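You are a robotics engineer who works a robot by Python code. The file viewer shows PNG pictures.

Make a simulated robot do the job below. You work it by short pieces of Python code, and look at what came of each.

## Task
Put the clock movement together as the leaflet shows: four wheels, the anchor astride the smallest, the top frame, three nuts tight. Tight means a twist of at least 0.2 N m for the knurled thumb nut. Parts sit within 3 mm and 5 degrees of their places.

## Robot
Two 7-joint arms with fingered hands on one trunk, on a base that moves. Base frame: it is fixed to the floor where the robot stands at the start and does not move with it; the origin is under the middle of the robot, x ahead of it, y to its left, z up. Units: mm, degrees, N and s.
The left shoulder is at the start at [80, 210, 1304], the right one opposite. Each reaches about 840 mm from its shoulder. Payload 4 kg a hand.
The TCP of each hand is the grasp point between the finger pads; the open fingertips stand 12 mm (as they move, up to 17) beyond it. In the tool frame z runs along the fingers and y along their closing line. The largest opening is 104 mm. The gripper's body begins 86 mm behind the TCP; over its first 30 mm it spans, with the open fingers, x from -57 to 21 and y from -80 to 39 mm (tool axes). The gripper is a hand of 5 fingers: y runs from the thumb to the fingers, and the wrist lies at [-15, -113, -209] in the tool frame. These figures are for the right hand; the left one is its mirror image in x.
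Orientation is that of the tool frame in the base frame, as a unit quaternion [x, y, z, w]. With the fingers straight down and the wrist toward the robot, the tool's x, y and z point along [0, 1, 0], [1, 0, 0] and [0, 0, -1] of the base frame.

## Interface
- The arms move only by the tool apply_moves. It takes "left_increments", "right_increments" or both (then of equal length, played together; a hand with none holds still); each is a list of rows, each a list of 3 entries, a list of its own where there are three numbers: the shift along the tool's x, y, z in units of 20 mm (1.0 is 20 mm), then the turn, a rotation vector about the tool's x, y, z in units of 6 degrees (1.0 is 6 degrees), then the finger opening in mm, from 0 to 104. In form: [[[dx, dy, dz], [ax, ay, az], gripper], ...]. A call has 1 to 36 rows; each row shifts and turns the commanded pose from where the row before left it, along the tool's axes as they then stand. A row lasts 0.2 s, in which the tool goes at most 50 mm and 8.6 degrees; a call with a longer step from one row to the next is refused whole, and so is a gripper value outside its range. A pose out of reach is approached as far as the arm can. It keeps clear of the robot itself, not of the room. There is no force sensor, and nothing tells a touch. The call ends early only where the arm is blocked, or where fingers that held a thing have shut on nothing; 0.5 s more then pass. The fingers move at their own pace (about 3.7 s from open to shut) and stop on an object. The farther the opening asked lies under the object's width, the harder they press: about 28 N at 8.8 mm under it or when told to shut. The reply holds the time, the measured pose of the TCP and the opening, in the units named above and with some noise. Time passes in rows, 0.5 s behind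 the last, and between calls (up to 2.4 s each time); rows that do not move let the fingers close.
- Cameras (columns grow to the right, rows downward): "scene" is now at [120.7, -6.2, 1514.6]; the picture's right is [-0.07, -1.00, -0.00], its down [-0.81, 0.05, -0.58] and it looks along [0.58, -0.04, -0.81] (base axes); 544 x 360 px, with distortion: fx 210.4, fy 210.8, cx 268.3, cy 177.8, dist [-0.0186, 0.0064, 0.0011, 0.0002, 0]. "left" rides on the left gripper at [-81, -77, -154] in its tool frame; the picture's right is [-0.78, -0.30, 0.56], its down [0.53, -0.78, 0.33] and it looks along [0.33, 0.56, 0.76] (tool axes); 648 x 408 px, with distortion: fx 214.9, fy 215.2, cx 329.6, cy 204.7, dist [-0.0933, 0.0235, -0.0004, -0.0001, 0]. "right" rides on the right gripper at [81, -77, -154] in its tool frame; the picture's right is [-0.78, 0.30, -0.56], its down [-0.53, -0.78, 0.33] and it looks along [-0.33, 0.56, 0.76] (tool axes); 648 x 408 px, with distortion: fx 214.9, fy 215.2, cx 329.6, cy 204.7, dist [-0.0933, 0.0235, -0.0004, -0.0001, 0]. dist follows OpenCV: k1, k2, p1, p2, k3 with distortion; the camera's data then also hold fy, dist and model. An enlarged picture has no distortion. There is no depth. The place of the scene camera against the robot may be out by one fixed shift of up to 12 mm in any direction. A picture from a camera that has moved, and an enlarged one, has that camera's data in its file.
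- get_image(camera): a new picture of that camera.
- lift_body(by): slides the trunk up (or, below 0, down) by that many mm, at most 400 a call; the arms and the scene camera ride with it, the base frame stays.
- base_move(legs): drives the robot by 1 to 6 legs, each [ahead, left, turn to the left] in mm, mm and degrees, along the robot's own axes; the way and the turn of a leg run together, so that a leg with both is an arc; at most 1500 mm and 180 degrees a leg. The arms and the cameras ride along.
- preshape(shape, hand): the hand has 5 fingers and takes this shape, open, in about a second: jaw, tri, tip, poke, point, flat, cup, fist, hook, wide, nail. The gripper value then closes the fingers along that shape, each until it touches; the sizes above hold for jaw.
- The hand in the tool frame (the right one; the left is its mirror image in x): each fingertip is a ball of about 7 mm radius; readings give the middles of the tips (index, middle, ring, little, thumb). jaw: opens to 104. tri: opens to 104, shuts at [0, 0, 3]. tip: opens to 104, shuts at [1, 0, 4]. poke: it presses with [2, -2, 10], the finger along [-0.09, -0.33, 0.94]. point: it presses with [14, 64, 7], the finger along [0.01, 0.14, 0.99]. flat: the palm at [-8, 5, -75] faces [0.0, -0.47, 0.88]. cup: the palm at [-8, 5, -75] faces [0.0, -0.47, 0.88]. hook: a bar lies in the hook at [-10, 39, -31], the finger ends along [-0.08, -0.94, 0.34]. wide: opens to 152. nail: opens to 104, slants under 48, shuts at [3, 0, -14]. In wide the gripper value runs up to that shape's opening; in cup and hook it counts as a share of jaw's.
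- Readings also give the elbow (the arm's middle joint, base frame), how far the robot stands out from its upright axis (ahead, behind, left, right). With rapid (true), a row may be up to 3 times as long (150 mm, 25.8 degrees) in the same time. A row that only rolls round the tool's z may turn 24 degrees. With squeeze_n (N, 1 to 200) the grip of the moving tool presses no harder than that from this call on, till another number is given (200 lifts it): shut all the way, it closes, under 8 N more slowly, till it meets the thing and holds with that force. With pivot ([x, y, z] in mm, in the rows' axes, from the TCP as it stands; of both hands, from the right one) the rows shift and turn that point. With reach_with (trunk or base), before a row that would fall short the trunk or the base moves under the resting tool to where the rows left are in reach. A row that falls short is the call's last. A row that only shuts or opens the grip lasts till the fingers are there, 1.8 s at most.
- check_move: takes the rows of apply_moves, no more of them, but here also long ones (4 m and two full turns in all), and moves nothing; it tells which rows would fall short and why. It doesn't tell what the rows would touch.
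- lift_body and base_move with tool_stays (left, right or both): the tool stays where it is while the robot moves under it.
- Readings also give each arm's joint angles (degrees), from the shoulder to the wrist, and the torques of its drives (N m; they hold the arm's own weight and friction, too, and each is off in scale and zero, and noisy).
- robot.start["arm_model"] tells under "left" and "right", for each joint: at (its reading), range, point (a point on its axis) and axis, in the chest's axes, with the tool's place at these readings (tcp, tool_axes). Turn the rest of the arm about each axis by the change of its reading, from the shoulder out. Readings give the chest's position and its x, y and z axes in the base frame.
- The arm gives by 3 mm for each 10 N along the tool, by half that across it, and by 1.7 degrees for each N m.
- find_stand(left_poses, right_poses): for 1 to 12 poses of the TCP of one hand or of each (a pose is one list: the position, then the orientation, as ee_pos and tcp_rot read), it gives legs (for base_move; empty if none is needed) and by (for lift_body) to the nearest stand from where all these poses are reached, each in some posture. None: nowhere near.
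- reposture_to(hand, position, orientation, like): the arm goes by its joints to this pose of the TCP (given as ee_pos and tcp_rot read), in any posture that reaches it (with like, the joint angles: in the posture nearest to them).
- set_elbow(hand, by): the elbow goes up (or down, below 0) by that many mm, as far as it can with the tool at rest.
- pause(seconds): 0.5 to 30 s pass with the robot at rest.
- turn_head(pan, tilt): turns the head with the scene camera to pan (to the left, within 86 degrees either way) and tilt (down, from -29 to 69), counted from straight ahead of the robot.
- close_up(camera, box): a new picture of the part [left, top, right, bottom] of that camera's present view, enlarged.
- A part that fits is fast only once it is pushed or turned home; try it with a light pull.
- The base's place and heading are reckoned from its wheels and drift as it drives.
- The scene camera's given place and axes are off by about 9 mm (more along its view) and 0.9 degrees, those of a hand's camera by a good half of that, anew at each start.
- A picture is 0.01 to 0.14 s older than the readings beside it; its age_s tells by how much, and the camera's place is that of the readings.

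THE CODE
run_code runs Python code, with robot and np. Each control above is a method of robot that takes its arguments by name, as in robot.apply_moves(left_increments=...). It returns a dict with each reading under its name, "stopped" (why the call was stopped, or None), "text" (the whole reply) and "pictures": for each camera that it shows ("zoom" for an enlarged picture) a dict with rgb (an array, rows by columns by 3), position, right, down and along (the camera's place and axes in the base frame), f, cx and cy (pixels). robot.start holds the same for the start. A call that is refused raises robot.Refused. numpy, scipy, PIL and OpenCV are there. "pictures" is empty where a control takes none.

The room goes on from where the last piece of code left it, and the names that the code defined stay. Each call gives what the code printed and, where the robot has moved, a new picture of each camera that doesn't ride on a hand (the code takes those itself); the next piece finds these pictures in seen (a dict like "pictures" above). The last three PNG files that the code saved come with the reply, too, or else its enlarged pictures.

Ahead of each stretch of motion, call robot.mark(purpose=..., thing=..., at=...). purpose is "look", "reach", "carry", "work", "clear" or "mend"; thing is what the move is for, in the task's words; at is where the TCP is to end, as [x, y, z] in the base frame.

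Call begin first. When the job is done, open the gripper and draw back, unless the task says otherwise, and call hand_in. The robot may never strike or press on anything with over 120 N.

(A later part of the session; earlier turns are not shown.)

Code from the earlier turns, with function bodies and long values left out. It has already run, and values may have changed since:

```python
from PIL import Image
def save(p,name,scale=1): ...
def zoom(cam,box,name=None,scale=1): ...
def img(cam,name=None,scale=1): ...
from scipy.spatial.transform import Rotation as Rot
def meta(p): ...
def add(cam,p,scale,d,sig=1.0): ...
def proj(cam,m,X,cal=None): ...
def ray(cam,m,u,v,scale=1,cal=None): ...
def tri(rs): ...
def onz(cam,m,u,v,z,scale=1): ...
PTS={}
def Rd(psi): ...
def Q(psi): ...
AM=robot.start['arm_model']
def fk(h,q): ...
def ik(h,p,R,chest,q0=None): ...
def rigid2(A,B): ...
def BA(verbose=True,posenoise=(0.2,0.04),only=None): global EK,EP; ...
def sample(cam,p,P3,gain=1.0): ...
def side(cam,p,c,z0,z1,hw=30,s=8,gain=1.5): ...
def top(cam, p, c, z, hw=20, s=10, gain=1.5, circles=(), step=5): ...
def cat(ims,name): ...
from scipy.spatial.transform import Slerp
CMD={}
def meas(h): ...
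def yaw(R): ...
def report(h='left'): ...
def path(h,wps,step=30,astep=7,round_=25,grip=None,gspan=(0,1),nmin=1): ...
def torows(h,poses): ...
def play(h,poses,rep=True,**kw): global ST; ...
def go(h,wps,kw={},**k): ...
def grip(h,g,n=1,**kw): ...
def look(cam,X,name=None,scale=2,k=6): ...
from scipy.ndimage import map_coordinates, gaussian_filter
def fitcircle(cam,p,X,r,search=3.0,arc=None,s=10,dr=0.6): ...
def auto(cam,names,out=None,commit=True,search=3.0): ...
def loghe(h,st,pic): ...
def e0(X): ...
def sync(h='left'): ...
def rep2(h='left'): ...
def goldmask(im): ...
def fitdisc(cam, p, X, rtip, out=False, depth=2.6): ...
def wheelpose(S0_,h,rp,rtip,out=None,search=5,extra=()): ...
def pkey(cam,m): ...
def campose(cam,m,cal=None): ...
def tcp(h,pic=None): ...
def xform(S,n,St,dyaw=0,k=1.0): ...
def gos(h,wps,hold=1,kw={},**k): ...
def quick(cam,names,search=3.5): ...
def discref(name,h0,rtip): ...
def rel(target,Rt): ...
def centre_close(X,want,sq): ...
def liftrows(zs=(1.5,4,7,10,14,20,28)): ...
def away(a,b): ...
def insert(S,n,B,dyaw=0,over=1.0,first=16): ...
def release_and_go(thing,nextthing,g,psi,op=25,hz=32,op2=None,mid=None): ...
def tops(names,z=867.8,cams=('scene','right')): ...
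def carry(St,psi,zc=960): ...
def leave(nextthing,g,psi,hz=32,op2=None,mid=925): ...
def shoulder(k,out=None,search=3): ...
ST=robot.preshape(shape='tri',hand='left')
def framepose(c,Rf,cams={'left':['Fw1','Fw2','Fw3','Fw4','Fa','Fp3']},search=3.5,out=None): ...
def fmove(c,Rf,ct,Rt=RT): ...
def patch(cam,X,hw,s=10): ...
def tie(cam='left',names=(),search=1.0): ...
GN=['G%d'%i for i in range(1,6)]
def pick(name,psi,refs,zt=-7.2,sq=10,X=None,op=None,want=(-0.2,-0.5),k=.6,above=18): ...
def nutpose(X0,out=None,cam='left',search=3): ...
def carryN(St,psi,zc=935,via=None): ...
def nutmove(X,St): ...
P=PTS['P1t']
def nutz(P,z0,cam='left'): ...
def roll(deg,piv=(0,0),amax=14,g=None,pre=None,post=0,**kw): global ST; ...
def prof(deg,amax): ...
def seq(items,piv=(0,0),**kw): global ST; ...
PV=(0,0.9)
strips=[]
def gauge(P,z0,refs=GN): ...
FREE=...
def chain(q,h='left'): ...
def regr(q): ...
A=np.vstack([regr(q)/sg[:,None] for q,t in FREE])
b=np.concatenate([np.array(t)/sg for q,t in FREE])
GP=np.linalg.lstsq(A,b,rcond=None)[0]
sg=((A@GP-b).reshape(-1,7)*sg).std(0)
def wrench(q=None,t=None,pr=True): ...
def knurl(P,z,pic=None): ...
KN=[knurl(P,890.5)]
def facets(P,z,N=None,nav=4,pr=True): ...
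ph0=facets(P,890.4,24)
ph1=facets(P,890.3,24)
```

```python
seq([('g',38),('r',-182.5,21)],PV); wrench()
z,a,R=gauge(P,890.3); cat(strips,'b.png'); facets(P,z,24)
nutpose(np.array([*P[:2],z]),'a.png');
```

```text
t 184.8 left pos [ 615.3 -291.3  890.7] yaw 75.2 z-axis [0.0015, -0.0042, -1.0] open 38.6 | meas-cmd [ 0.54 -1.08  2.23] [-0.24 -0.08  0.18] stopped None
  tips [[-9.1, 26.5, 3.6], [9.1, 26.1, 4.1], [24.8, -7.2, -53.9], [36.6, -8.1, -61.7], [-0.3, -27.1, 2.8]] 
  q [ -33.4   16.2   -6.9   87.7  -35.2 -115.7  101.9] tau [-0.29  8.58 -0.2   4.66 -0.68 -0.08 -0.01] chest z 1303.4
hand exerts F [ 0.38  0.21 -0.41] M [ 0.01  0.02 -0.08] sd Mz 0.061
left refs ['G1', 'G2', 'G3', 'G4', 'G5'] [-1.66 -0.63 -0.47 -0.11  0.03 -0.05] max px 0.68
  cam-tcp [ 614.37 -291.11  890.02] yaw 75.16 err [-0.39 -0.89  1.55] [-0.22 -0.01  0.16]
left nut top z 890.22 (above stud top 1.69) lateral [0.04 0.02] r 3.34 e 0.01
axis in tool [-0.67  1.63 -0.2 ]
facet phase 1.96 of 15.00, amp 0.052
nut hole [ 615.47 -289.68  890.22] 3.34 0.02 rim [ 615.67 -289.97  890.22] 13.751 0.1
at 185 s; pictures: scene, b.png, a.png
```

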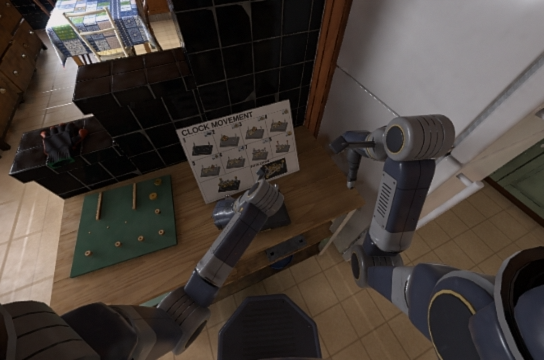

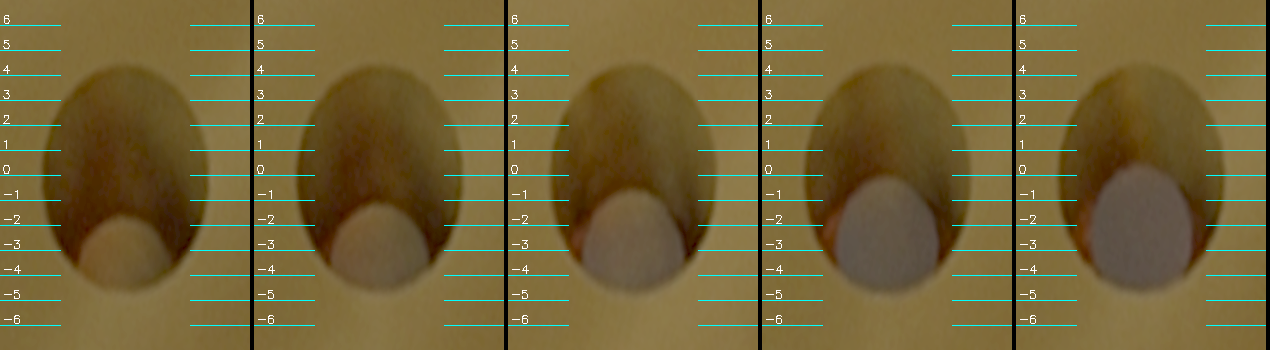

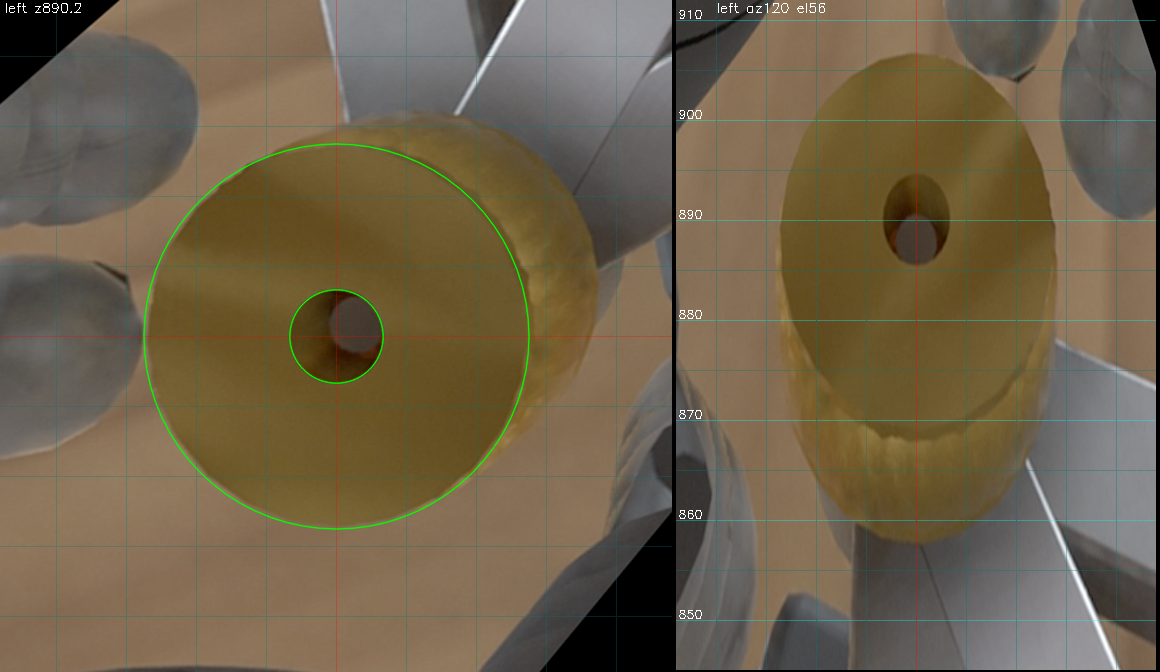

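```python
ph=facets(P,z,24)
def step(deg,z,amax=10,**kw):
    global ph
    seq([('r',deg,amax)],PV,**kw); p,R=rep2(); w=wrench(); p1=facets(P,z,24); print('   hand turned',deg,'nut lag (mod 15) %.1f'%((deg-(ph-p1)+4)%15-4)); ph=p1; return w
d=R@((a-[0,0.9,-1.0])*[.5,.5,.8])
seq([('m',d),('g',0),('r',120,15)],PV,squeeze_n=18); rep2(); wrench(); ph=facets(P,z-.3,24)
step(37.5,z-.4)
look('left',P+[0,0,2],'a.png',k=6);
```

```text
facet phase 1.94 of 15.00, amp 0.051
t 188.4 left pos [ 616.7 -288.6  889.4] yaw -45.2 z-axis [0.003, -0.0074, -1.0] open 17.3 | meas-cmd [ 1.93 -0.15  1.57] [-0.42 -0.18 -0.23] stopped None
  tips [[-9.8, 16.4, 3.1], [10.0, 14.8, 4.1], [25.0, -3.7, -65.8], [37.0, -5.7, -70.8], [-0.2, -16.7, 3.5]] 
  q [-16.4  -2.9  11.2 107.2  24.9 -75.4 -40.8] tau [-0.44  4.84 -0.28  5.95  0.88  0.16  0.07] chest z 1302.8
  cam-tcp [ 615.27 -290.19  887.84] yaw -45.25 err [ 0.5  -1.74  0.01] [-0.48 -0.28 -0.25]
hand exerts F [-2.55  0.01  1.58] M [-0.08  0.03 -0.11] sd Mz 0.063
facet phase 2.00 of 15.00, amp 0.047
t 189.9 left pos [ 616.9 -288.7  889.6] yaw -82.4 z-axis [-0.0055, -0.0084, -1.0] open 17.0 | meas-cmd [ 1.61 -0.51  1.77] [-0.48  0.31  0.07] stopped None
  tips [[-8.9, 15.7, 4.2], [9.7, 16.3, 4.3], [25.0, -3.7, -65.8], [37.0, -5.7, -70.8], [0.5, -16.6, 3.2]] 
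  q [-14.5  11.   17.2  93.7  34.6 -99.2 -78.5] tau [ 0.46  8.61 -0.26  6.2   0.94 -0.25  0.05] chest z 1303.3
  cam-tcp [ 615.07 -288.71  888.39] yaw -82.42 err [-0.23 -0.52  0.56] [-0.45  0.15  0.08]
hand exerts F [-1.61  2.12  4.41] M [-0.02  0.03 -0.12] sd Mz 0.060
facet phase 4.61 of 15.00, amp 0.030
   hand turned 37.5 nut lag (mod 15) 10.1
at 190 s; pictures: scene, a.png
```

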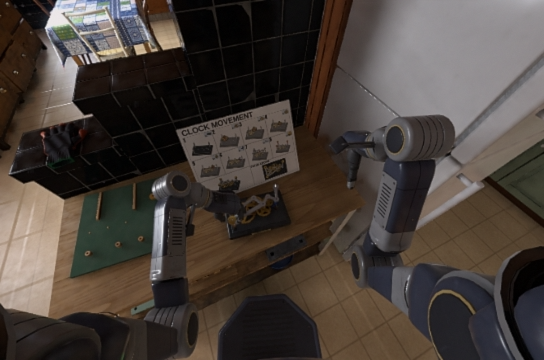

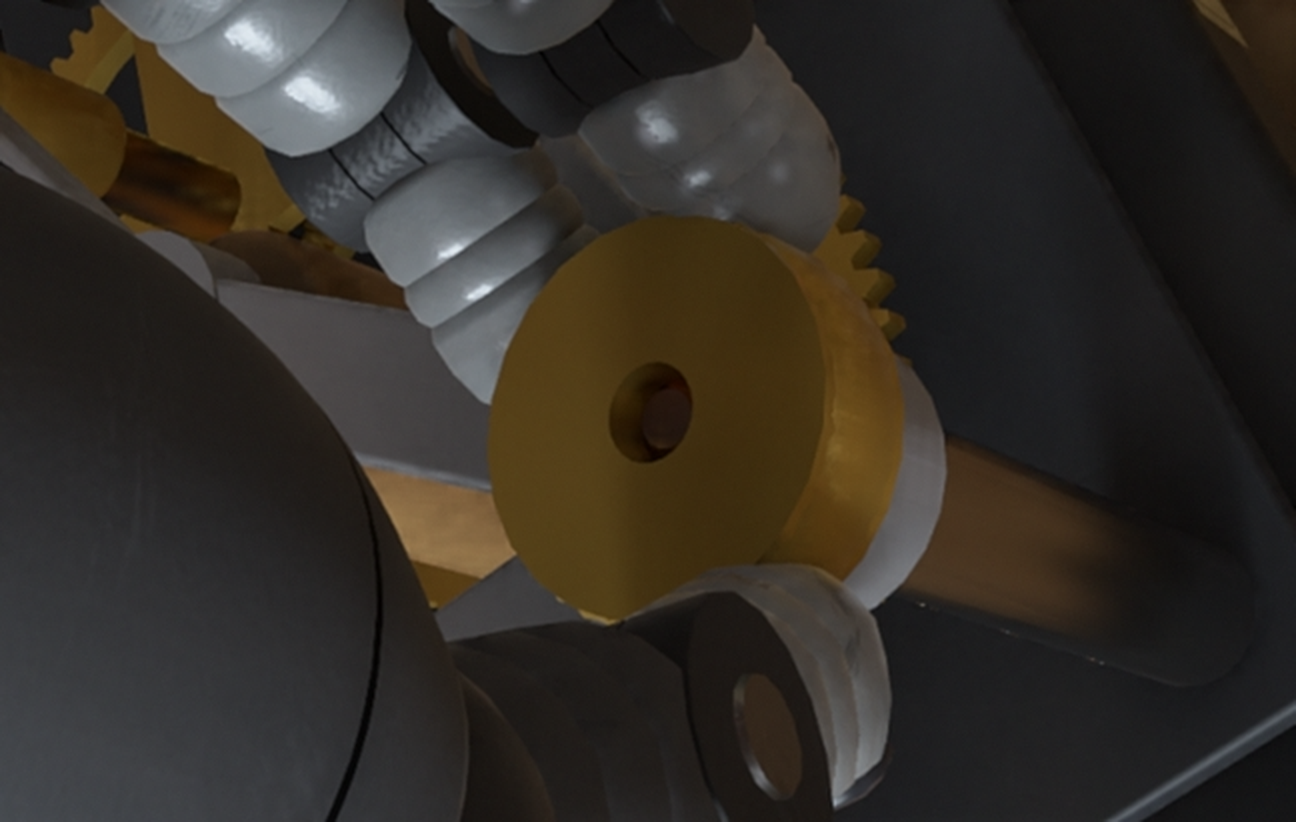

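```python
step(22.5,z-.45,amax=8)
look('left',P+[0,0,2],'a.png',k=6);
```

```text
t 191.0 left pos [ 618.1 -288.8  888.1] yaw -104.7 z-axis [-0.0035, -0.0116, -0.9999] open 17.1 | meas-cmd [ 2.46 -0.59  0.27] [-0.67  0.2   0.3 ] stopped None
  tips [[-9.7, 15.9, 4.2], [9.8, 15.2, 3.1], [25.0, -3.7, -65.8], [37.0, -5.7, -70.8], [-0.1, -17.0, 2.4]] 
  q [ -11.4   19.    13.6   84.1   33.9 -110.7  -96.7] tau [ 0.79 10.05  0.02  5.78  0.57 -0.47  0.04] chest z 1304.2
  cam-tcp [ 614.96 -288.82  888.48] yaw -104.90 err [-0.69 -0.61  0.65] [-0.56  0.15  0.1 ]
hand exerts F [-0.55  3.25  3.61] M [-0.01  0.02 -0.1 ] sd Mz 0.059
facet phase 12.97 of 15.00, amp 0.043
   hand turned 22.5 nut lag (mod 15) 0.9
at 191 s; pictures: scene, a.png
```

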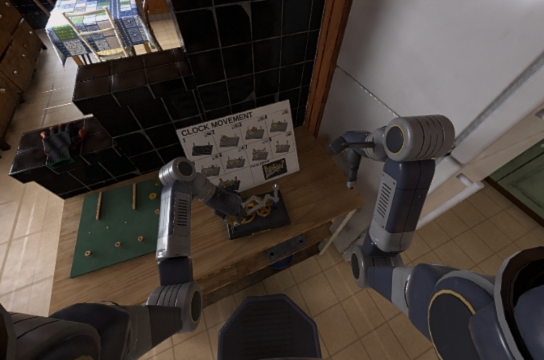

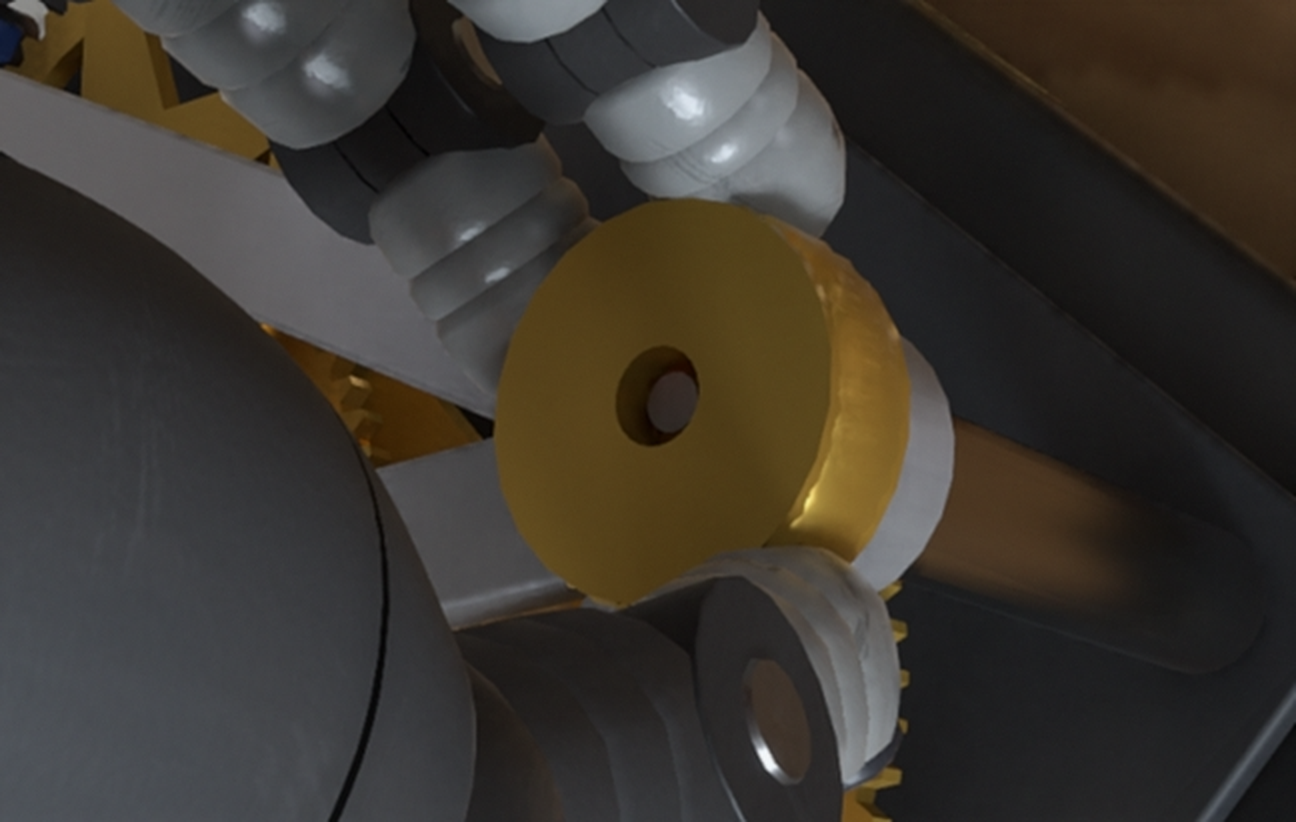

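```python
seq([('g',38),('r',-180,21)],PV); wrench()
z,a,R=gauge(P,889.8); cat(strips[-4:],'b.png'); ph=facets(P,z,24)
d=R@((a-[0,0.9,-1.0])*[.5,.5,.8])
seq([('m',d),('g',0),('r',67.5,13)],PV,squeeze_n=18); rep2(); wrench(); p1=facets(P,z-.2,24); print('lag',(67.5-(ph-p1)+4)%15-4); ph=p1
look('left',P+[0,0,2],'a.png',k=6);
```

```text
t 194.7 left pos [ 616.3 -289.5  890.8] yaw 75.1 z-axis [-0.0025, -0.0037, -1.0] open 37.9 | meas-cmd [1.12 0.45 2.97] [-0.21  0.14  0.07] stopped None
  tips [[-8.6, 25.7, 4.9], [8.7, 26.5, 4.7], [24.9, -5.9, -54.9], [36.7, -7.7, -62.2], [0.7, -26.7, 2.9]] 
  q [ -33.    16.2   -7.2   87.7  -35.2 -115.5  101.7] tau [-0.64  8.83 -0.53  4.53 -0.67 -0.17  0.01] chest z 1303.5
hand exerts F [-0.15 -0.29  0.01] M [ 0.07 -0.   -0.05] sd Mz 0.061
left refs ['G1', 'G2', 'G3', 'G4', 'G5'] [ 0.07  1.04  0.1  -0.04  0.02  0.01] max px 0.31
  cam-tcp [ 614.88 -290.14  889.95] yaw 75.08 err [-0.29 -0.19  2.12] [-0.22  0.06  0.08]
left nut top z 890.19 (above stud top 1.66) lateral [-0.01 -0.  ] r 3.33 e 0.01
axis in tool [-0.42  0.57 -0.25]
facet phase 13.97 of 15.00, amp 0.053
t 197.8 left pos [ 615.8 -286.2  889. ] yaw 8.0 z-axis [0.0015, -0.0013, -1.0] open 16.8 | meas-cmd [1.12 3.22 1.77] [-0.08 -0.09  0.53] stopped None
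  tips [[-9.0, 16.7, 4.7], [8.5, 12.8, 2.3], [25.0, -4.0, -64.5], [36.3, -6.0, -70.2], [-5.3, -17.0, 3.4]] 
  q [-23.5  -6.5  -4.7 110.3 -21.9 -73.   35.7] tau [-2.25  4.58 -2.1   5.9   0.33  1.3  -0.09] chest z 1302.3
  cam-tcp [ 614.52 -286.99  888.23] yaw 7.90 err [-0.15  2.42  1.  ] [-0.01 -0.12  0.4 ]
hand exerts F [ 0.35 -3.96 -0.5 ] M [ 0.05 -0.04 -0.35] sd Mz 0.062
facet phase 2.47 of 15.00, amp 0.032
lag -3.9993753249313286
at 198 s; pictures: scene, b.png, a.png
```

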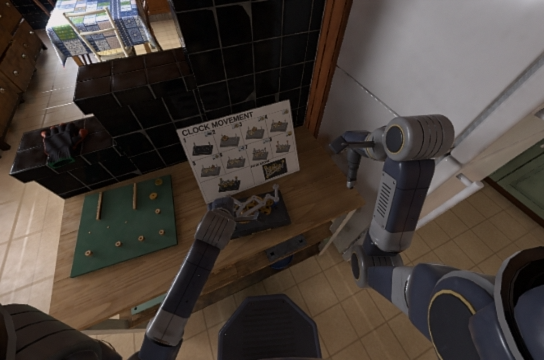

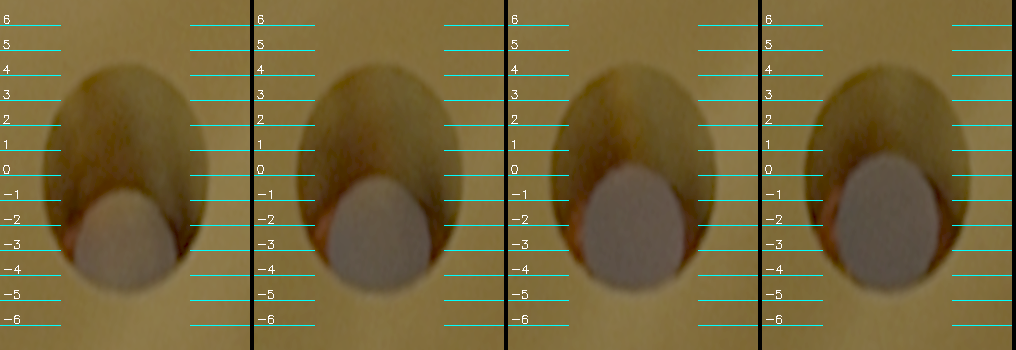

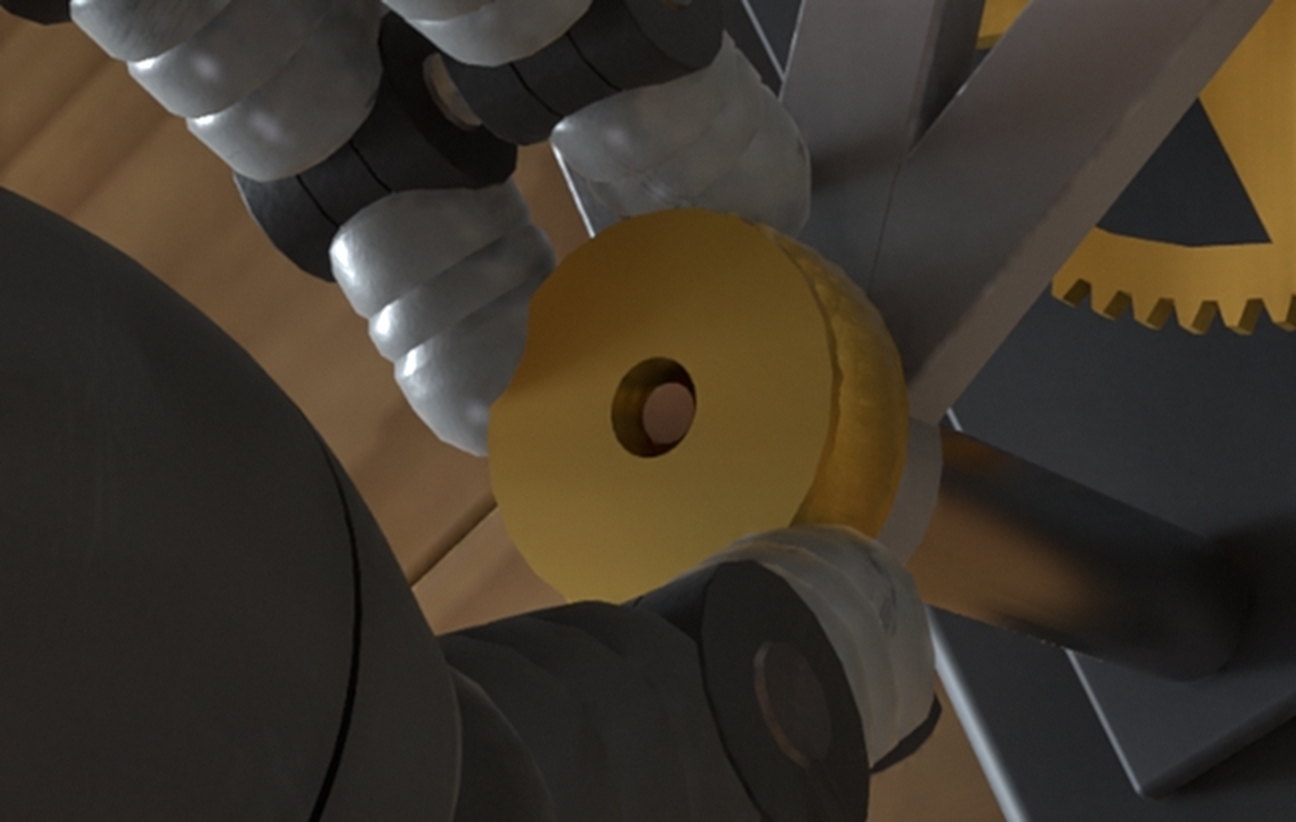

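```python
step(12,890,amax=4,squeeze_n=26)
look('left',P+[0,0,2],'a.png',k=6);
```

```text
t 199.0 left pos [ 615.9 -286.2  889.2] yaw -3.7 z-axis [0.0057, -0.0002, -1.0] open 15.1 | meas-cmd [1.23 3.03 1.97] [-0.01 -0.32  0.77] stopped None
  tips [[-10.9, 15.7, 4.7], [8.7, 13.0, 3.3], [25.0, -4.0, -64.5], [36.3, -6.0, -70.2], [-5.5, -16.1, 1.9]] 
  q [-22.   -8.2  -1.2 111.6 -12.3 -67.9  19.5] tau [-1.79  4.37 -1.99  6.17  0.45  1.15 -0.2 ] chest z 1302.3
  cam-tcp [ 616.15 -287.11  889.55] yaw -3.59 err [1.47 2.12 2.33] [ 0.02 -0.43  0.91]
hand exerts F [-0.25 -3.05  0.13] M [ 0.03 -0.02 -0.46] sd Mz 0.063
facet phase 8.24 of 15.00, amp 0.028
   hand turned 12 nut lag (mod 15) 2.8
at 199 s; pictures: scene, a.png
```

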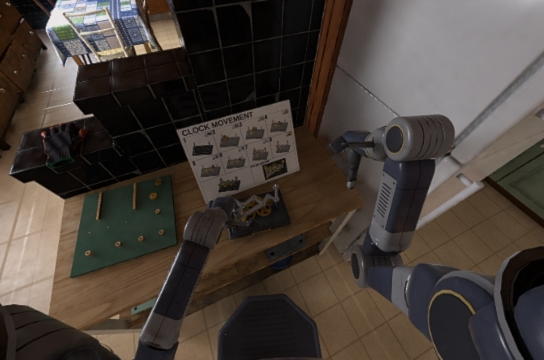

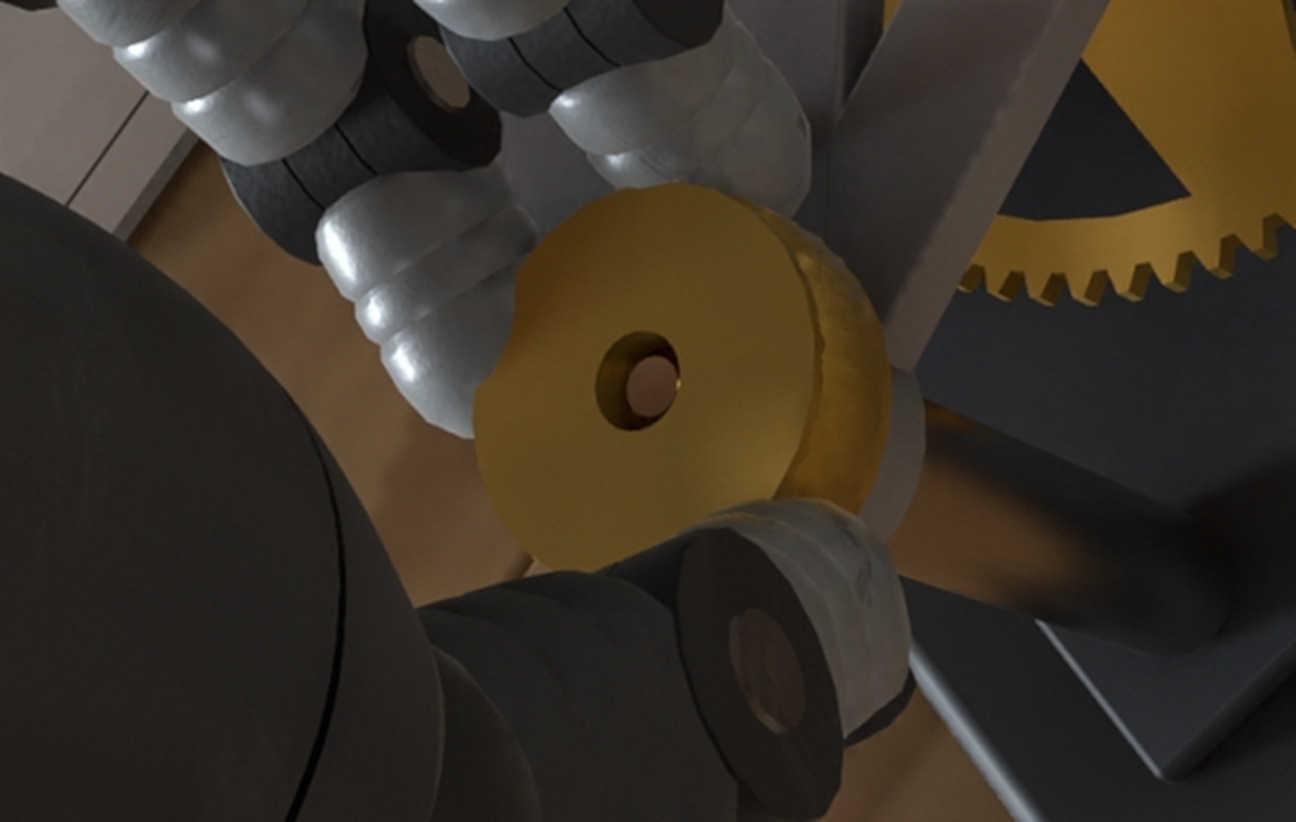

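```python
robot.mark(purpose='clear',thing='first nut',at=(CMD['left'][0]+[0,0,40]).tolist())
grip('left',38); wrench(); facets(P,890,24); z,a,R=gauge(P,890)
gB=PTS['nutB']+[0,0,-0.7]-Rd(35)@[0,.7,0]
def leaveN(nextthing,g,psi,hz=28,via=None):
    p,R=CMD['left']; robot.mark(purpose='reach',thing=nextthing,at=list(map(float,g)))
    R2=Rd(psi); d=(g-p)*[1,1,0]; d/=np.linalg.norm(d)
    Rm=Slerp([0,1],Rot.from_matrix([R,R2]))(.6).as_matrix()
    gos('left',[(p+[0,0,42],R)]+([(np.array(via,float),Rm)] if via else [])+[(g*[1,1,0]-15*d+[0,0,885],R2),(g+[0,0,hz],R2)],step=36,astep=8,round_=30,hold=2)
leaveN('second nut',gB,35,via=[665,-130,925])
quick('left',['nutB','nutC','K2','K4']); rep2()
quick('scene',GN); look('scene',PTS['B3']+[0,0,30],'a.png'); look('left',PTS['nutB'],'b.png',k=3);
```

```text
t 200.5 left pos [ 615.7 -288.3  889.8] yaw -4.3 z-axis [0.0, 0.0, -1.0] open 39.5 | meas-cmd [1.03 0.93 2.57] [0.  0.  0.2] stopped None
  tips [[-9.2, 25.1, 3.8], [9.2, 26.5, 4.1], [25.2, -6.6, -57.0], [36.2, -8.8, -64.1], [-0.6, -26.5, 3.1]] 
  q [-22.   -8.1  -1.1 111.5 -11.6 -68.1  18.9] tau [-0.6   4.65 -0.2   6.32 -0.28  0.79  0.13] chest z 1304.6
hand exerts F [-0.45 -0.15  1.03] M [0.03 0.   0.09] sd Mz 0.063
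facet phase 8.97 of 15.00, amp 0.049
left refs ['G1', 'G2', 'G3', 'G4', 'G5'] [-0.58  0.48 -0.36 -0.02 -0.02 -0.03] max px 0.28
  cam-tcp [ 614.04 -289.56  888.64] yaw -4.28 err [-0.64 -0.32  1.41] [-0.07  0.01  0.22]
left nut top z 890.46 (above stud top 1.92) lateral [ 0.19 -0.22] r 3.33 e 0.02
axis in tool [-0.04  1.41 -1.82]
t 204.8 left pos [773.6  39.7 834. ] yaw 34.7 z-axis [0.0025, -0.0081, -1.0] open 39.1 | meas-cmd [ 0.66 -0.68  1.98] [-0.46 -0.15 -0.28] stopped None
  tips [[-9.2, 25.1, 3.8], [9.2, 26.5, 4.1], [24.4, -7.1, -55.0], [36.3, -9.4, -62.5], [-0.6, -26.5, 3.1]] 
  q [  7.3  27.3  25.8  64.1 -13.8 -52.2   4.5] tau [-0.41 11.36 -1.23  6.06 -0.08  0.95  0.11] chest z 1303.7
left refs ['nutB', 'nutC', 'K2'] [-0.67 -0.58 -0.92  0.   -0.04 -0.02] max px 0.51
  cam-tcp [773.21  39.26 832.88] yaw 34.77 err [ 0.27 -1.12  0.87] [-0.38 -0.14 -0.23]
scene refs ['G1', 'G2', 'G3', 'G4', 'G5'] [ 0.09 -0.02  0.02  0.01  0.01 -0.03] max px 0.34
at 205 s; pictures: scene, a.png, b.png
```

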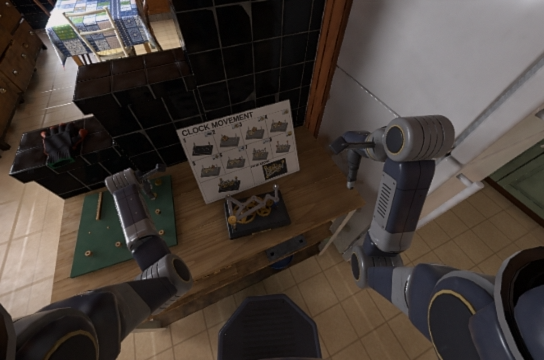

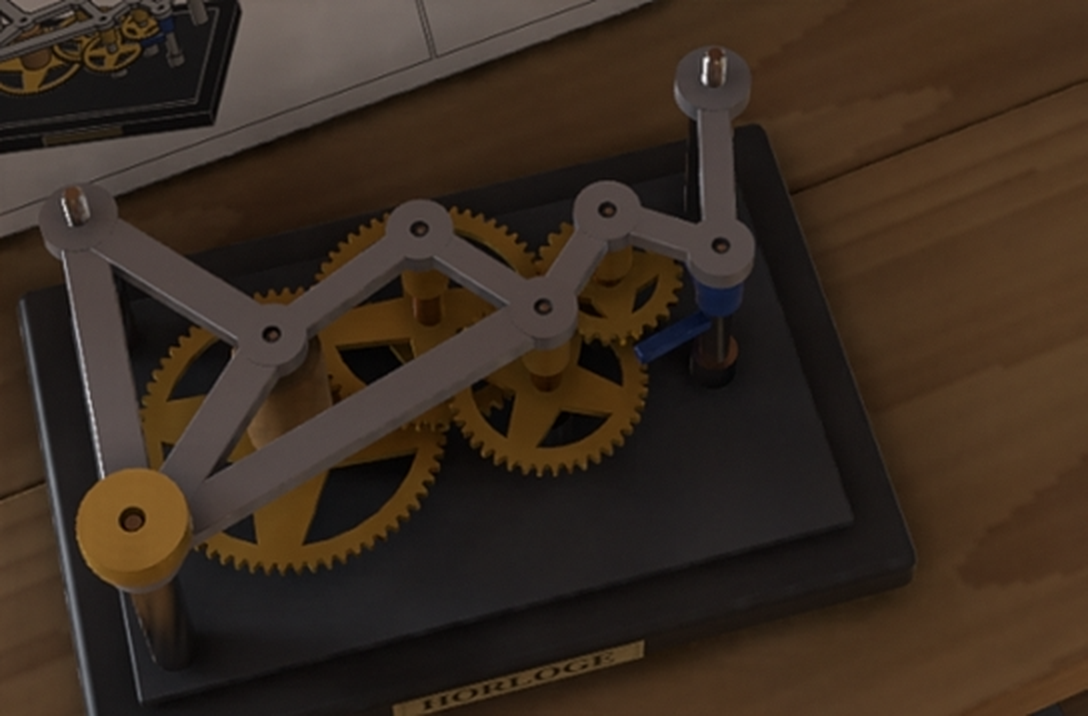

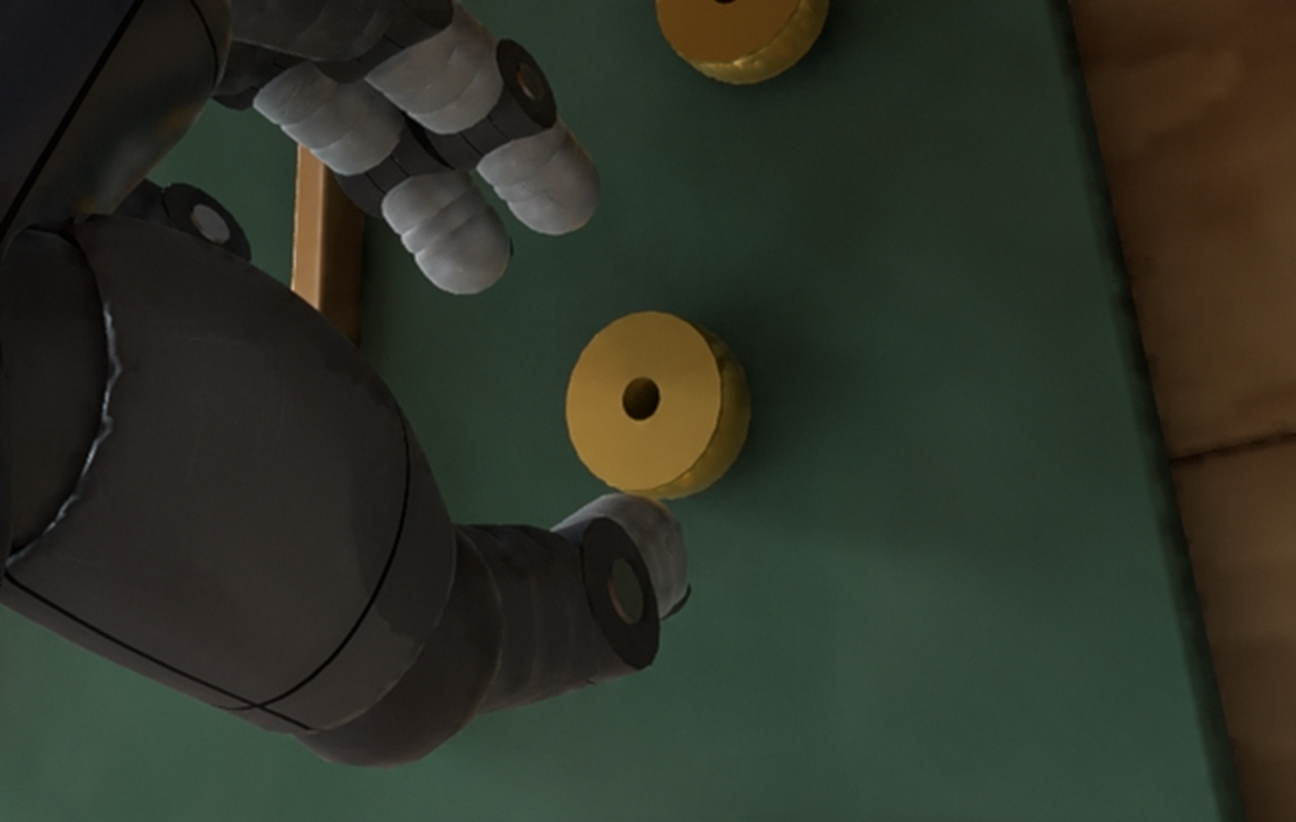

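```python
pick('nutB',35,['nutB','nutC','K2'],zt=-0.7,sq=8,want=(0,.9))
quick('left',['nutC','K2']); p,R=rep2()
X,_=nutpose(PTS['nutB']); inh=R.T@(X-p); print(inh); assert np.linalg.norm(inh-[0,1,-1])<3 and ST['left_opening']>15
P=PTS['P2t']; BIAS=np.array([0.3,-0.5,1.2])
robot.mark(purpose='carry',thing='second nut',at=[*P[:2],891])
def carryN(St,psi,via,zc=932):
    rows=liftrows((2,6,12)); c0=CMD['left']; CMD['left']=rows[-1][:2]
    p,R=CMD['left']; R2=Rd(psi); e=St-R2@inh-BIAS; via=np.array(via,float); d=(via-p)*[1,1,0]; d/=np.linalg.norm(d)
    Rm=Slerp([0,1],Rot.from_matrix([R,R2]))(.5).as_matrix()
    ps=path('left',[(p*[1,1,0]+15*d+[0,0,865],R),(via,Rm),([e[0],e[1],zc],R2),(e,R2)],step=32,round_=45); CMD['left']=c0
    return play('left',rows+ps+[ps[-1]]*min(2,max(0,36-len(rows+ps))))
carryN(P+[0,0,21],75,[690,-110,925])
quick('left',GN); p,R=rep2(); print('expected',p+R@inh-P)
X,_=nutpose(p+R@inh,'a.png'); print(X-P)
```

```text
left refs ['nutB', 'nutC', 'K2'] [-0.01  0.93 -0.19 -0.06  0.02  0.05] max px 0.41
  cam-tcp [773.22  40.12 803.59] yaw 34.77 err [ 0.61 -0.82  0.09] [-0.39  0.01 -0.23]
axis in tool [ 0.37  0.61 -1.13]
t 208.2 left pos [772.3  41.9 803.9] yaw 34.7 z-axis [0.0025, -0.0081, -1.0] open 17.3 | meas-cmd [ 0.13  0.82 -0.03] [-0.46 -0.15 -0.28] stopped None
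  tips [[-8.9, 15.7, 4.3], [9.0, 14.6, 4.1], [24.7, -7.4, -60.3], [36.5, -7.4, -66.5], [-0.4, -19.7, 4.3]] 
  q [  8.3  27.1  25.9  58.8 -14.  -46.7   4.9] tau [-0.59 11.31 -1.15  6.   -0.06  0.71  0.1 ] chest z 1303.7
left refs ['nutC', 'K2'] [-0.28  0.53 -1.21 -0.02  0.    0.03] max px 0.08
  cam-tcp [772.36  40.69 804.  ] yaw 34.86 err [ 0.19 -0.39  0.07] [-0.42  0.03 -0.14]
nut hole [771.99  40.01 804.72] 3.31 0.02 rim [771.94  39.99 804.72] 13.492 0.04
[-0.35 -0.69 -0.72]
t 213.0 left pos [ 709.5 -271.2  909.4] yaw 75.3 z-axis [-0.0005, -0.004, -1.0] open 18.1 | meas-cmd [ 0.7  -2.53  1.78] [-0.23  0.03  0.3 ] stopped None
  tips [[-8.9, 15.7, 4.3], [9.0, 14.6, 4.1], [25.0, -3.9, -65.8], [37.1, -6.0, -70.7], [1.1, -19.3, 2.7]] 
  q [ -36.2   29.9   11.5   73.3  -43.7 -105.5   89.8] tau [ 0.06 11.   -1.05  5.39 -0.83  0.03  0.05] chest z 1303.5
left refs ['G1', 'G2', 'G3'] [-0.33  1.96  0.58 -0.07 -0.02 -0.  ] max px 0.55
  cam-tcp [ 708.06 -270.59  907.82] yaw 75.25 err [-0.74 -1.93  0.21] [-0.14  0.08  0.25]
expected [-1.03 -1.42 20.01]
nut hole [ 707.6  -270.83  908.54] 3.34 0.02 rim [ 707.58 -270.96  908.54] 13.572 0.06
[-1.66 -0.91 20.01]
at 213 s; pictures: scene, a.png
```

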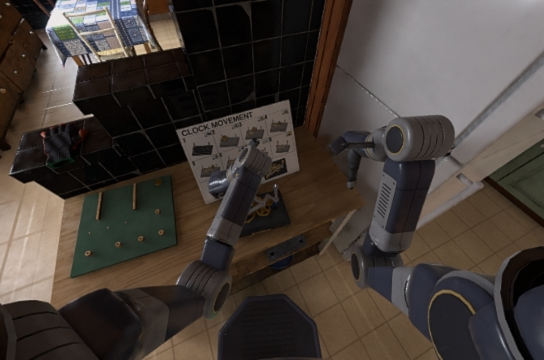

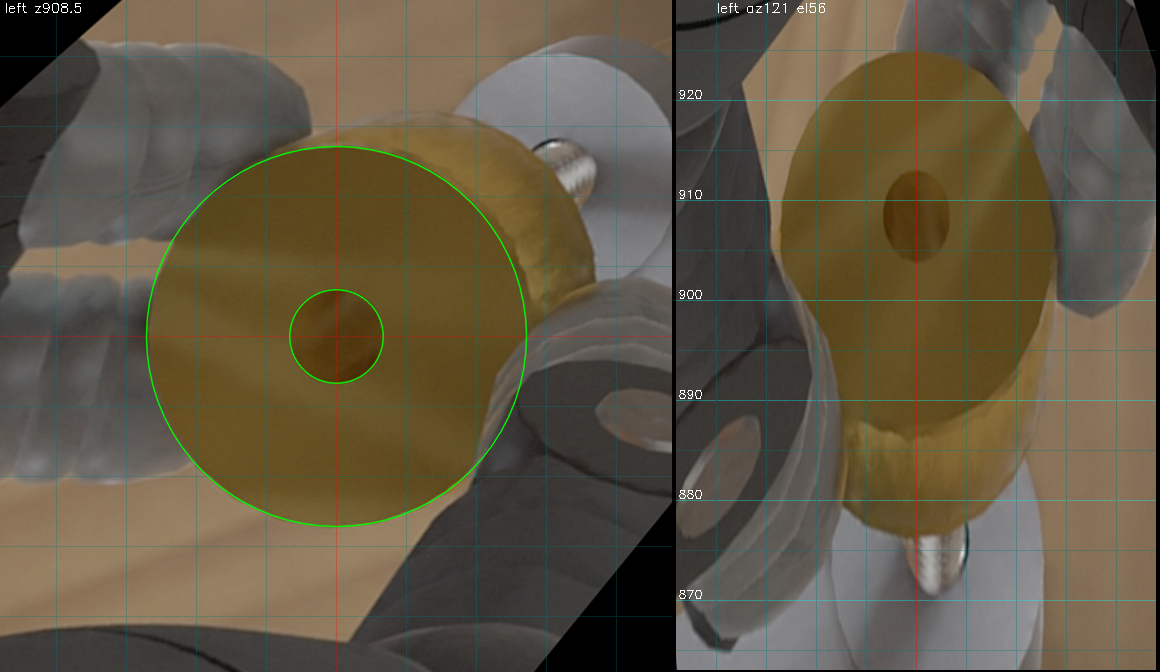

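```python
inh=R.T@(X-p)
gos('left',[nutmove(X,P+[-.2,-.2,16.5]),nutmove(X,P+[-.2,-.2,2.3])],step=2.8,round_=1,hold=0); wrench()
quick('left',GN); p,R=rep2(); print('expected',p+R@inh-P)
strips=[]; z,a,R=gauge(P,892.8); nutpose(np.array([*P[:2],z]),'a.png'); cat(strips,'b.png')
```

```text
t 215.1 left pos [ 711.1 -269.3  893.7] yaw 75.3 z-axis [-0.0005, -0.004, -1.0] open 18.1 | meas-cmd [ 0.84 -1.34  3.79] [-0.23  0.03  0.3 ] stopped None
  tips [[-9.2, 15.5, 4.4], [8.8, 14.0, 4.7], [25.0, -3.9, -65.8], [37.1, -6.0, -70.7], [1.1, -19.3, 2.7]] 
  q [ -35.9   29.3   11.8   70.9  -43.2 -103.    91.4] tau [ 0.65 10.56 -0.6   5.08 -1.31 -0.01  0.1 ] chest z 1304.4
hand exerts F [ 0.89  2.47 -0.26] M [ 0.02 -0.01 -0.  ] sd Mz 0.060
left refs ['G1', 'G2'] [-0.43  0.57  0.52 -0.04 -0.05 -0.04] max px 0.44
  cam-tcp [ 710.11 -269.12  892.  ] yaw 75.22 err [-0.15 -1.16  2.09] [-0.19  0.05  0.22]
expected [0.39 0.57 4.18]
left refs ['G1', 'G2'] [-0.42  0.57  0.53 -0.05 -0.06 -0.04] max px 0.5
  cam-tcp [ 710.1  -269.11  891.98] yaw 75.23 err [-0.16 -1.15  2.08] [-0.19  0.05  0.23]
left nut top z 893.03 (above stud top 4.50) lateral [-0.01 -0.  ] r 3.33 e 0.02
axis in tool [ 0.6  -1.   -1.04]
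nut hole [ 709.25 -269.93  893.03] 3.33 0.01 rim [ 709.45 -270.2   893.03] 13.722 0.12
at 215 s; pictures: scene, a.png, b.png
```

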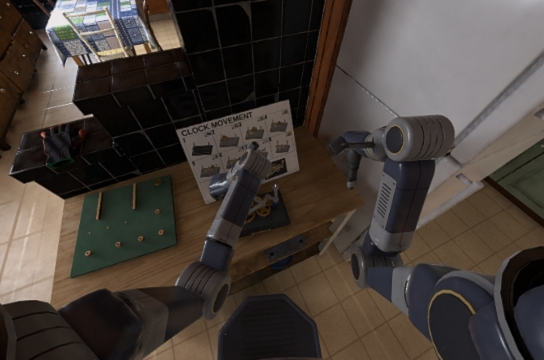

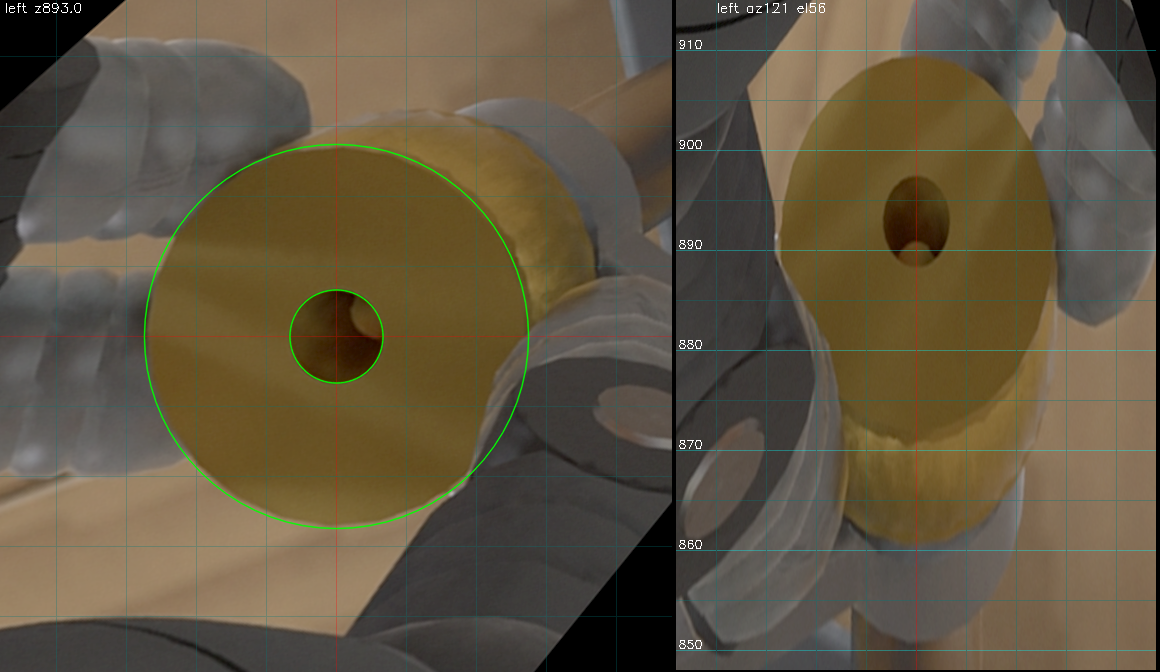

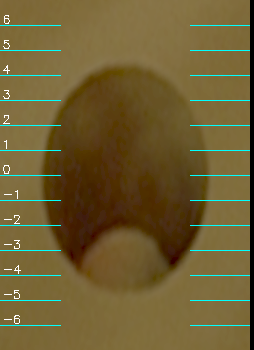

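```python
robot.mark(purpose='work',thing='second nut',at=[*P[:2],890])
seq([('m',[-.2,-.3,-1.0]),('r',205,14),('g',38),('r',-205,21)],(0.2,-0.3),squeeze_n=12)
z,a,R=gauge(P,z-.55)
if z<892.85:
    d=R@((a-[0,0.9,-1.2])*[.5,.5,.8])
    seq([('m',d),('g',0),('r',205,15),('g',38),('r',-205,21)],PV); z,a,R=gauge(P,z-.55)
cat(strips,'b.png')
```

```text
t 222.6 left pos [ 711.4 -268.1  890.5] yaw 75.2 z-axis [-0.0022, -0.0017, -1.0] open 39.0 | meas-cmd [1.34 0.16 1.59] [-0.1   0.13  0.18] stopped None
  tips [[-9.2, 26.1, 4.2], [9.6, 25.3, 4.3], [25.5, -6.7, -55.5], [36.7, -8.2, -62.0], [1.2, -26.9, 3.1]] 
  q [ -37.    29.2   13.5   70.8  -44.1 -102.5   91. ] tau [ 0.14 11.11 -1.03  5.14 -0.74 -0.01  0.02] chest z 1304.2
left refs ['G1', 'G2'] [-0.64  0.33  0.83 -0.01 -0.03 -0.  ] max px 0.15
  cam-tcp [ 709.51 -268.43  889.53] yaw 75.10 err [-0.54 -0.17  0.63] [-0.03  0.26  0.1 ]
left nut top z 892.42 (above stud top 3.89) lateral [-0.04 -0.03] r 3.33 e 0.02
axis in tool [-0.12 -1.51 -2.88]
t 231.3 left pos [ 710.8 -269.7  892.1] yaw 75.1 z-axis [-0.0025, -0.0037, -1.0] open 37.0 | meas-cmd [ 0.99 -0.26  1.84] [-0.21  0.14  0.05] stopped None
  tips [[-9.2, 26.1, 4.2], [10.1, 26.8, 3.5], [25.5, -6.7, -55.5], [35.8, -9.4, -62.6], [0.5, -26.9, 3.3]] 
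  q [ -37.4   29.4   13.9   71.   -44.1 -102.6   90.8] tau [ 0.09 11.   -1.32  4.96 -0.73 -0.03  0.01] chest z 1304.5
left refs ['G1', 'G2'] [-0.8  -0.11 -0.08 -0.01 -0.05 -0.01] max px 0.18
  cam-tcp [ 709.61 -270.22  891.32] yaw 75.07 err [-0.21 -0.78  1.06] [-0.26  0.2   0.07]
left nut top z 891.72 (above stud top 3.19) lateral [-0.13 -0.08] r 3.33 e 0.02
axis in tool [ 0.42  0.2  -0.4 ]
at 231 s; pictures: scene, b.png
```

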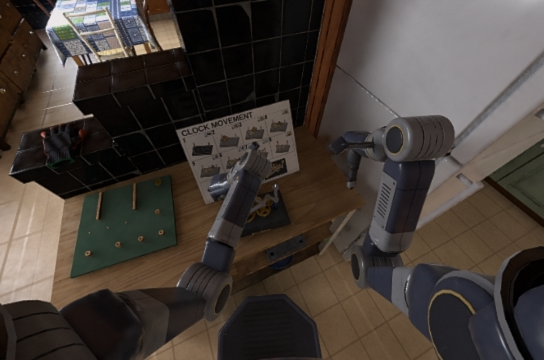

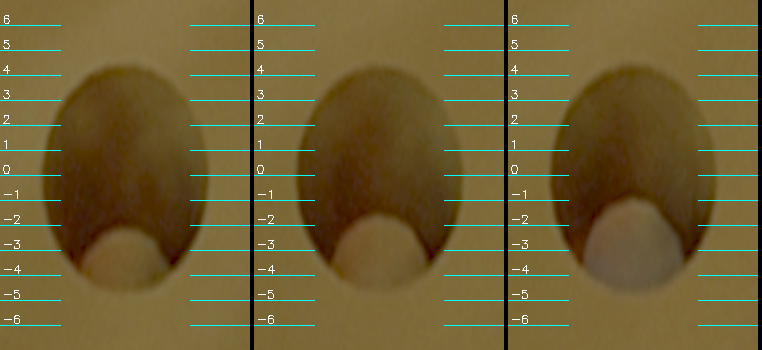

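```python
for i in range(3):
    d=R@((a-[0,0.9,-1.2])*[.4,.4,.7])
    seq([('m',d),('g',0),('r',205,15),('g',38),('r',-205,21)],PV); z,a,R=gauge(P,z-.55)
    if ST['stopped'] or np.linalg.norm(a-[0,.9,-1.2])>4: break
cat(strips,'b.png')
```

```text
t 239.4 left pos [ 711.4 -270.7  891.1] yaw 75.1 z-axis [-0.0042, -0.0015, -1.0] open 39.5 | meas-cmd [ 1.82 -1.03  1.4 ] [-0.08  0.24  0.05] stopped None
  tips [[-9.2, 26.1, 4.2], [9.7, 26.2, 3.0], [25.6, -7.9, -56.4], [36.8, -8.2, -62.1], [0.5, -26.9, 3.3]] 
  q [ -36.3   29.5   11.9   70.6  -43.4 -103.    91.5] tau [-0.56 10.88 -0.72  4.99 -0.82 -0.07  0.1 ] chest z 1304.2
left refs ['G1', 'G2'] [-0.17  1.05  1.17  0.08  0.2   0.48] max px 1.34
  cam-tcp [ 709.9  -270.27  890.55] yaw 74.53 err [ 0.33 -0.6   0.85] [-0.09  0.34 -0.47]
left nut top z 891.48 (above stud top 2.95) lateral [-0.15 -0.09] r 3.33 e 0.02
axis in tool [ 0.72  0.16 -0.93]
t 247.7 left pos [ 709.8 -270.1  892.4] yaw 75.1 z-axis [0.0037, -0.0025, -1.0] open 39.9 | meas-cmd [ 0.58 -0.22  2.89] [-0.14 -0.21  0.05] stopped None
  tips [[-9.2, 26.1, 4.2], [7.7, 26.1, 3.6], [25.6, -7.9, -56.4], [36.8, -8.2, -62.1], [1.6, -26.0, 3.3]] 
  q [ -37.3   28.9   13.3   71.6  -44.  -102.7   91.2] tau [-0.48 11.28 -0.87  4.93 -0.84 -0.01  0.05] chest z 1304.6
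left refs ['G1', 'G2'] [-0.13  0.09 -0.12  0.03  0.04  0.07] max px 0.46
  cam-tcp [ 708.47 -270.    891.68] yaw 74.86 err [-0.75 -0.12  2.17] [-0.19 -0.25 -0.14]
left nut top z 891.06 (above stud top 2.53) lateral [-0.18 -0.1 ] r 3.32 e 0.02
axis in tool [-0.74  0.28  0.61]
t 256.0 left pos [ 710.  -271.3  891.5] yaw 74.8 z-axis [-0.0005, -0.004, -1.0] open 39.5 | meas-cmd [ 0.55 -1.1   3.26] [-0.23  0.03 -0.17] stopped None
  tips [[-8.7, 25.6, 4.2], [9.3, 26.4, 3.5], [25.6, -7.9, -56.4], [37.5, -9.2, -62.5], [1.6, -26.0, 3.3]] 
  q [ -37.6   29.2   13.9   71.   -44.1 -102.4   91.1] tau [ 0.02 10.91 -1.13  4.68 -0.8  -0.07  0.01] chest z 1304.5
left refs ['G1', 'G2'] [-0.96  1.65 -0.08 -0.    0.02  0.08] max px 0.37
  cam-tcp [ 709.05 -271.14  889.67] yaw 74.78 err [-0.39 -0.94  1.43] [-0.3   0.11 -0.22]
left nut top z 890.15 (above stud top 1.61) lateral [-0.14 -0.08] r 3.33 e 0.02
axis in tool [ 0.12  1.23 -0.49]
at 256 s; pictures: scene, b.png
```

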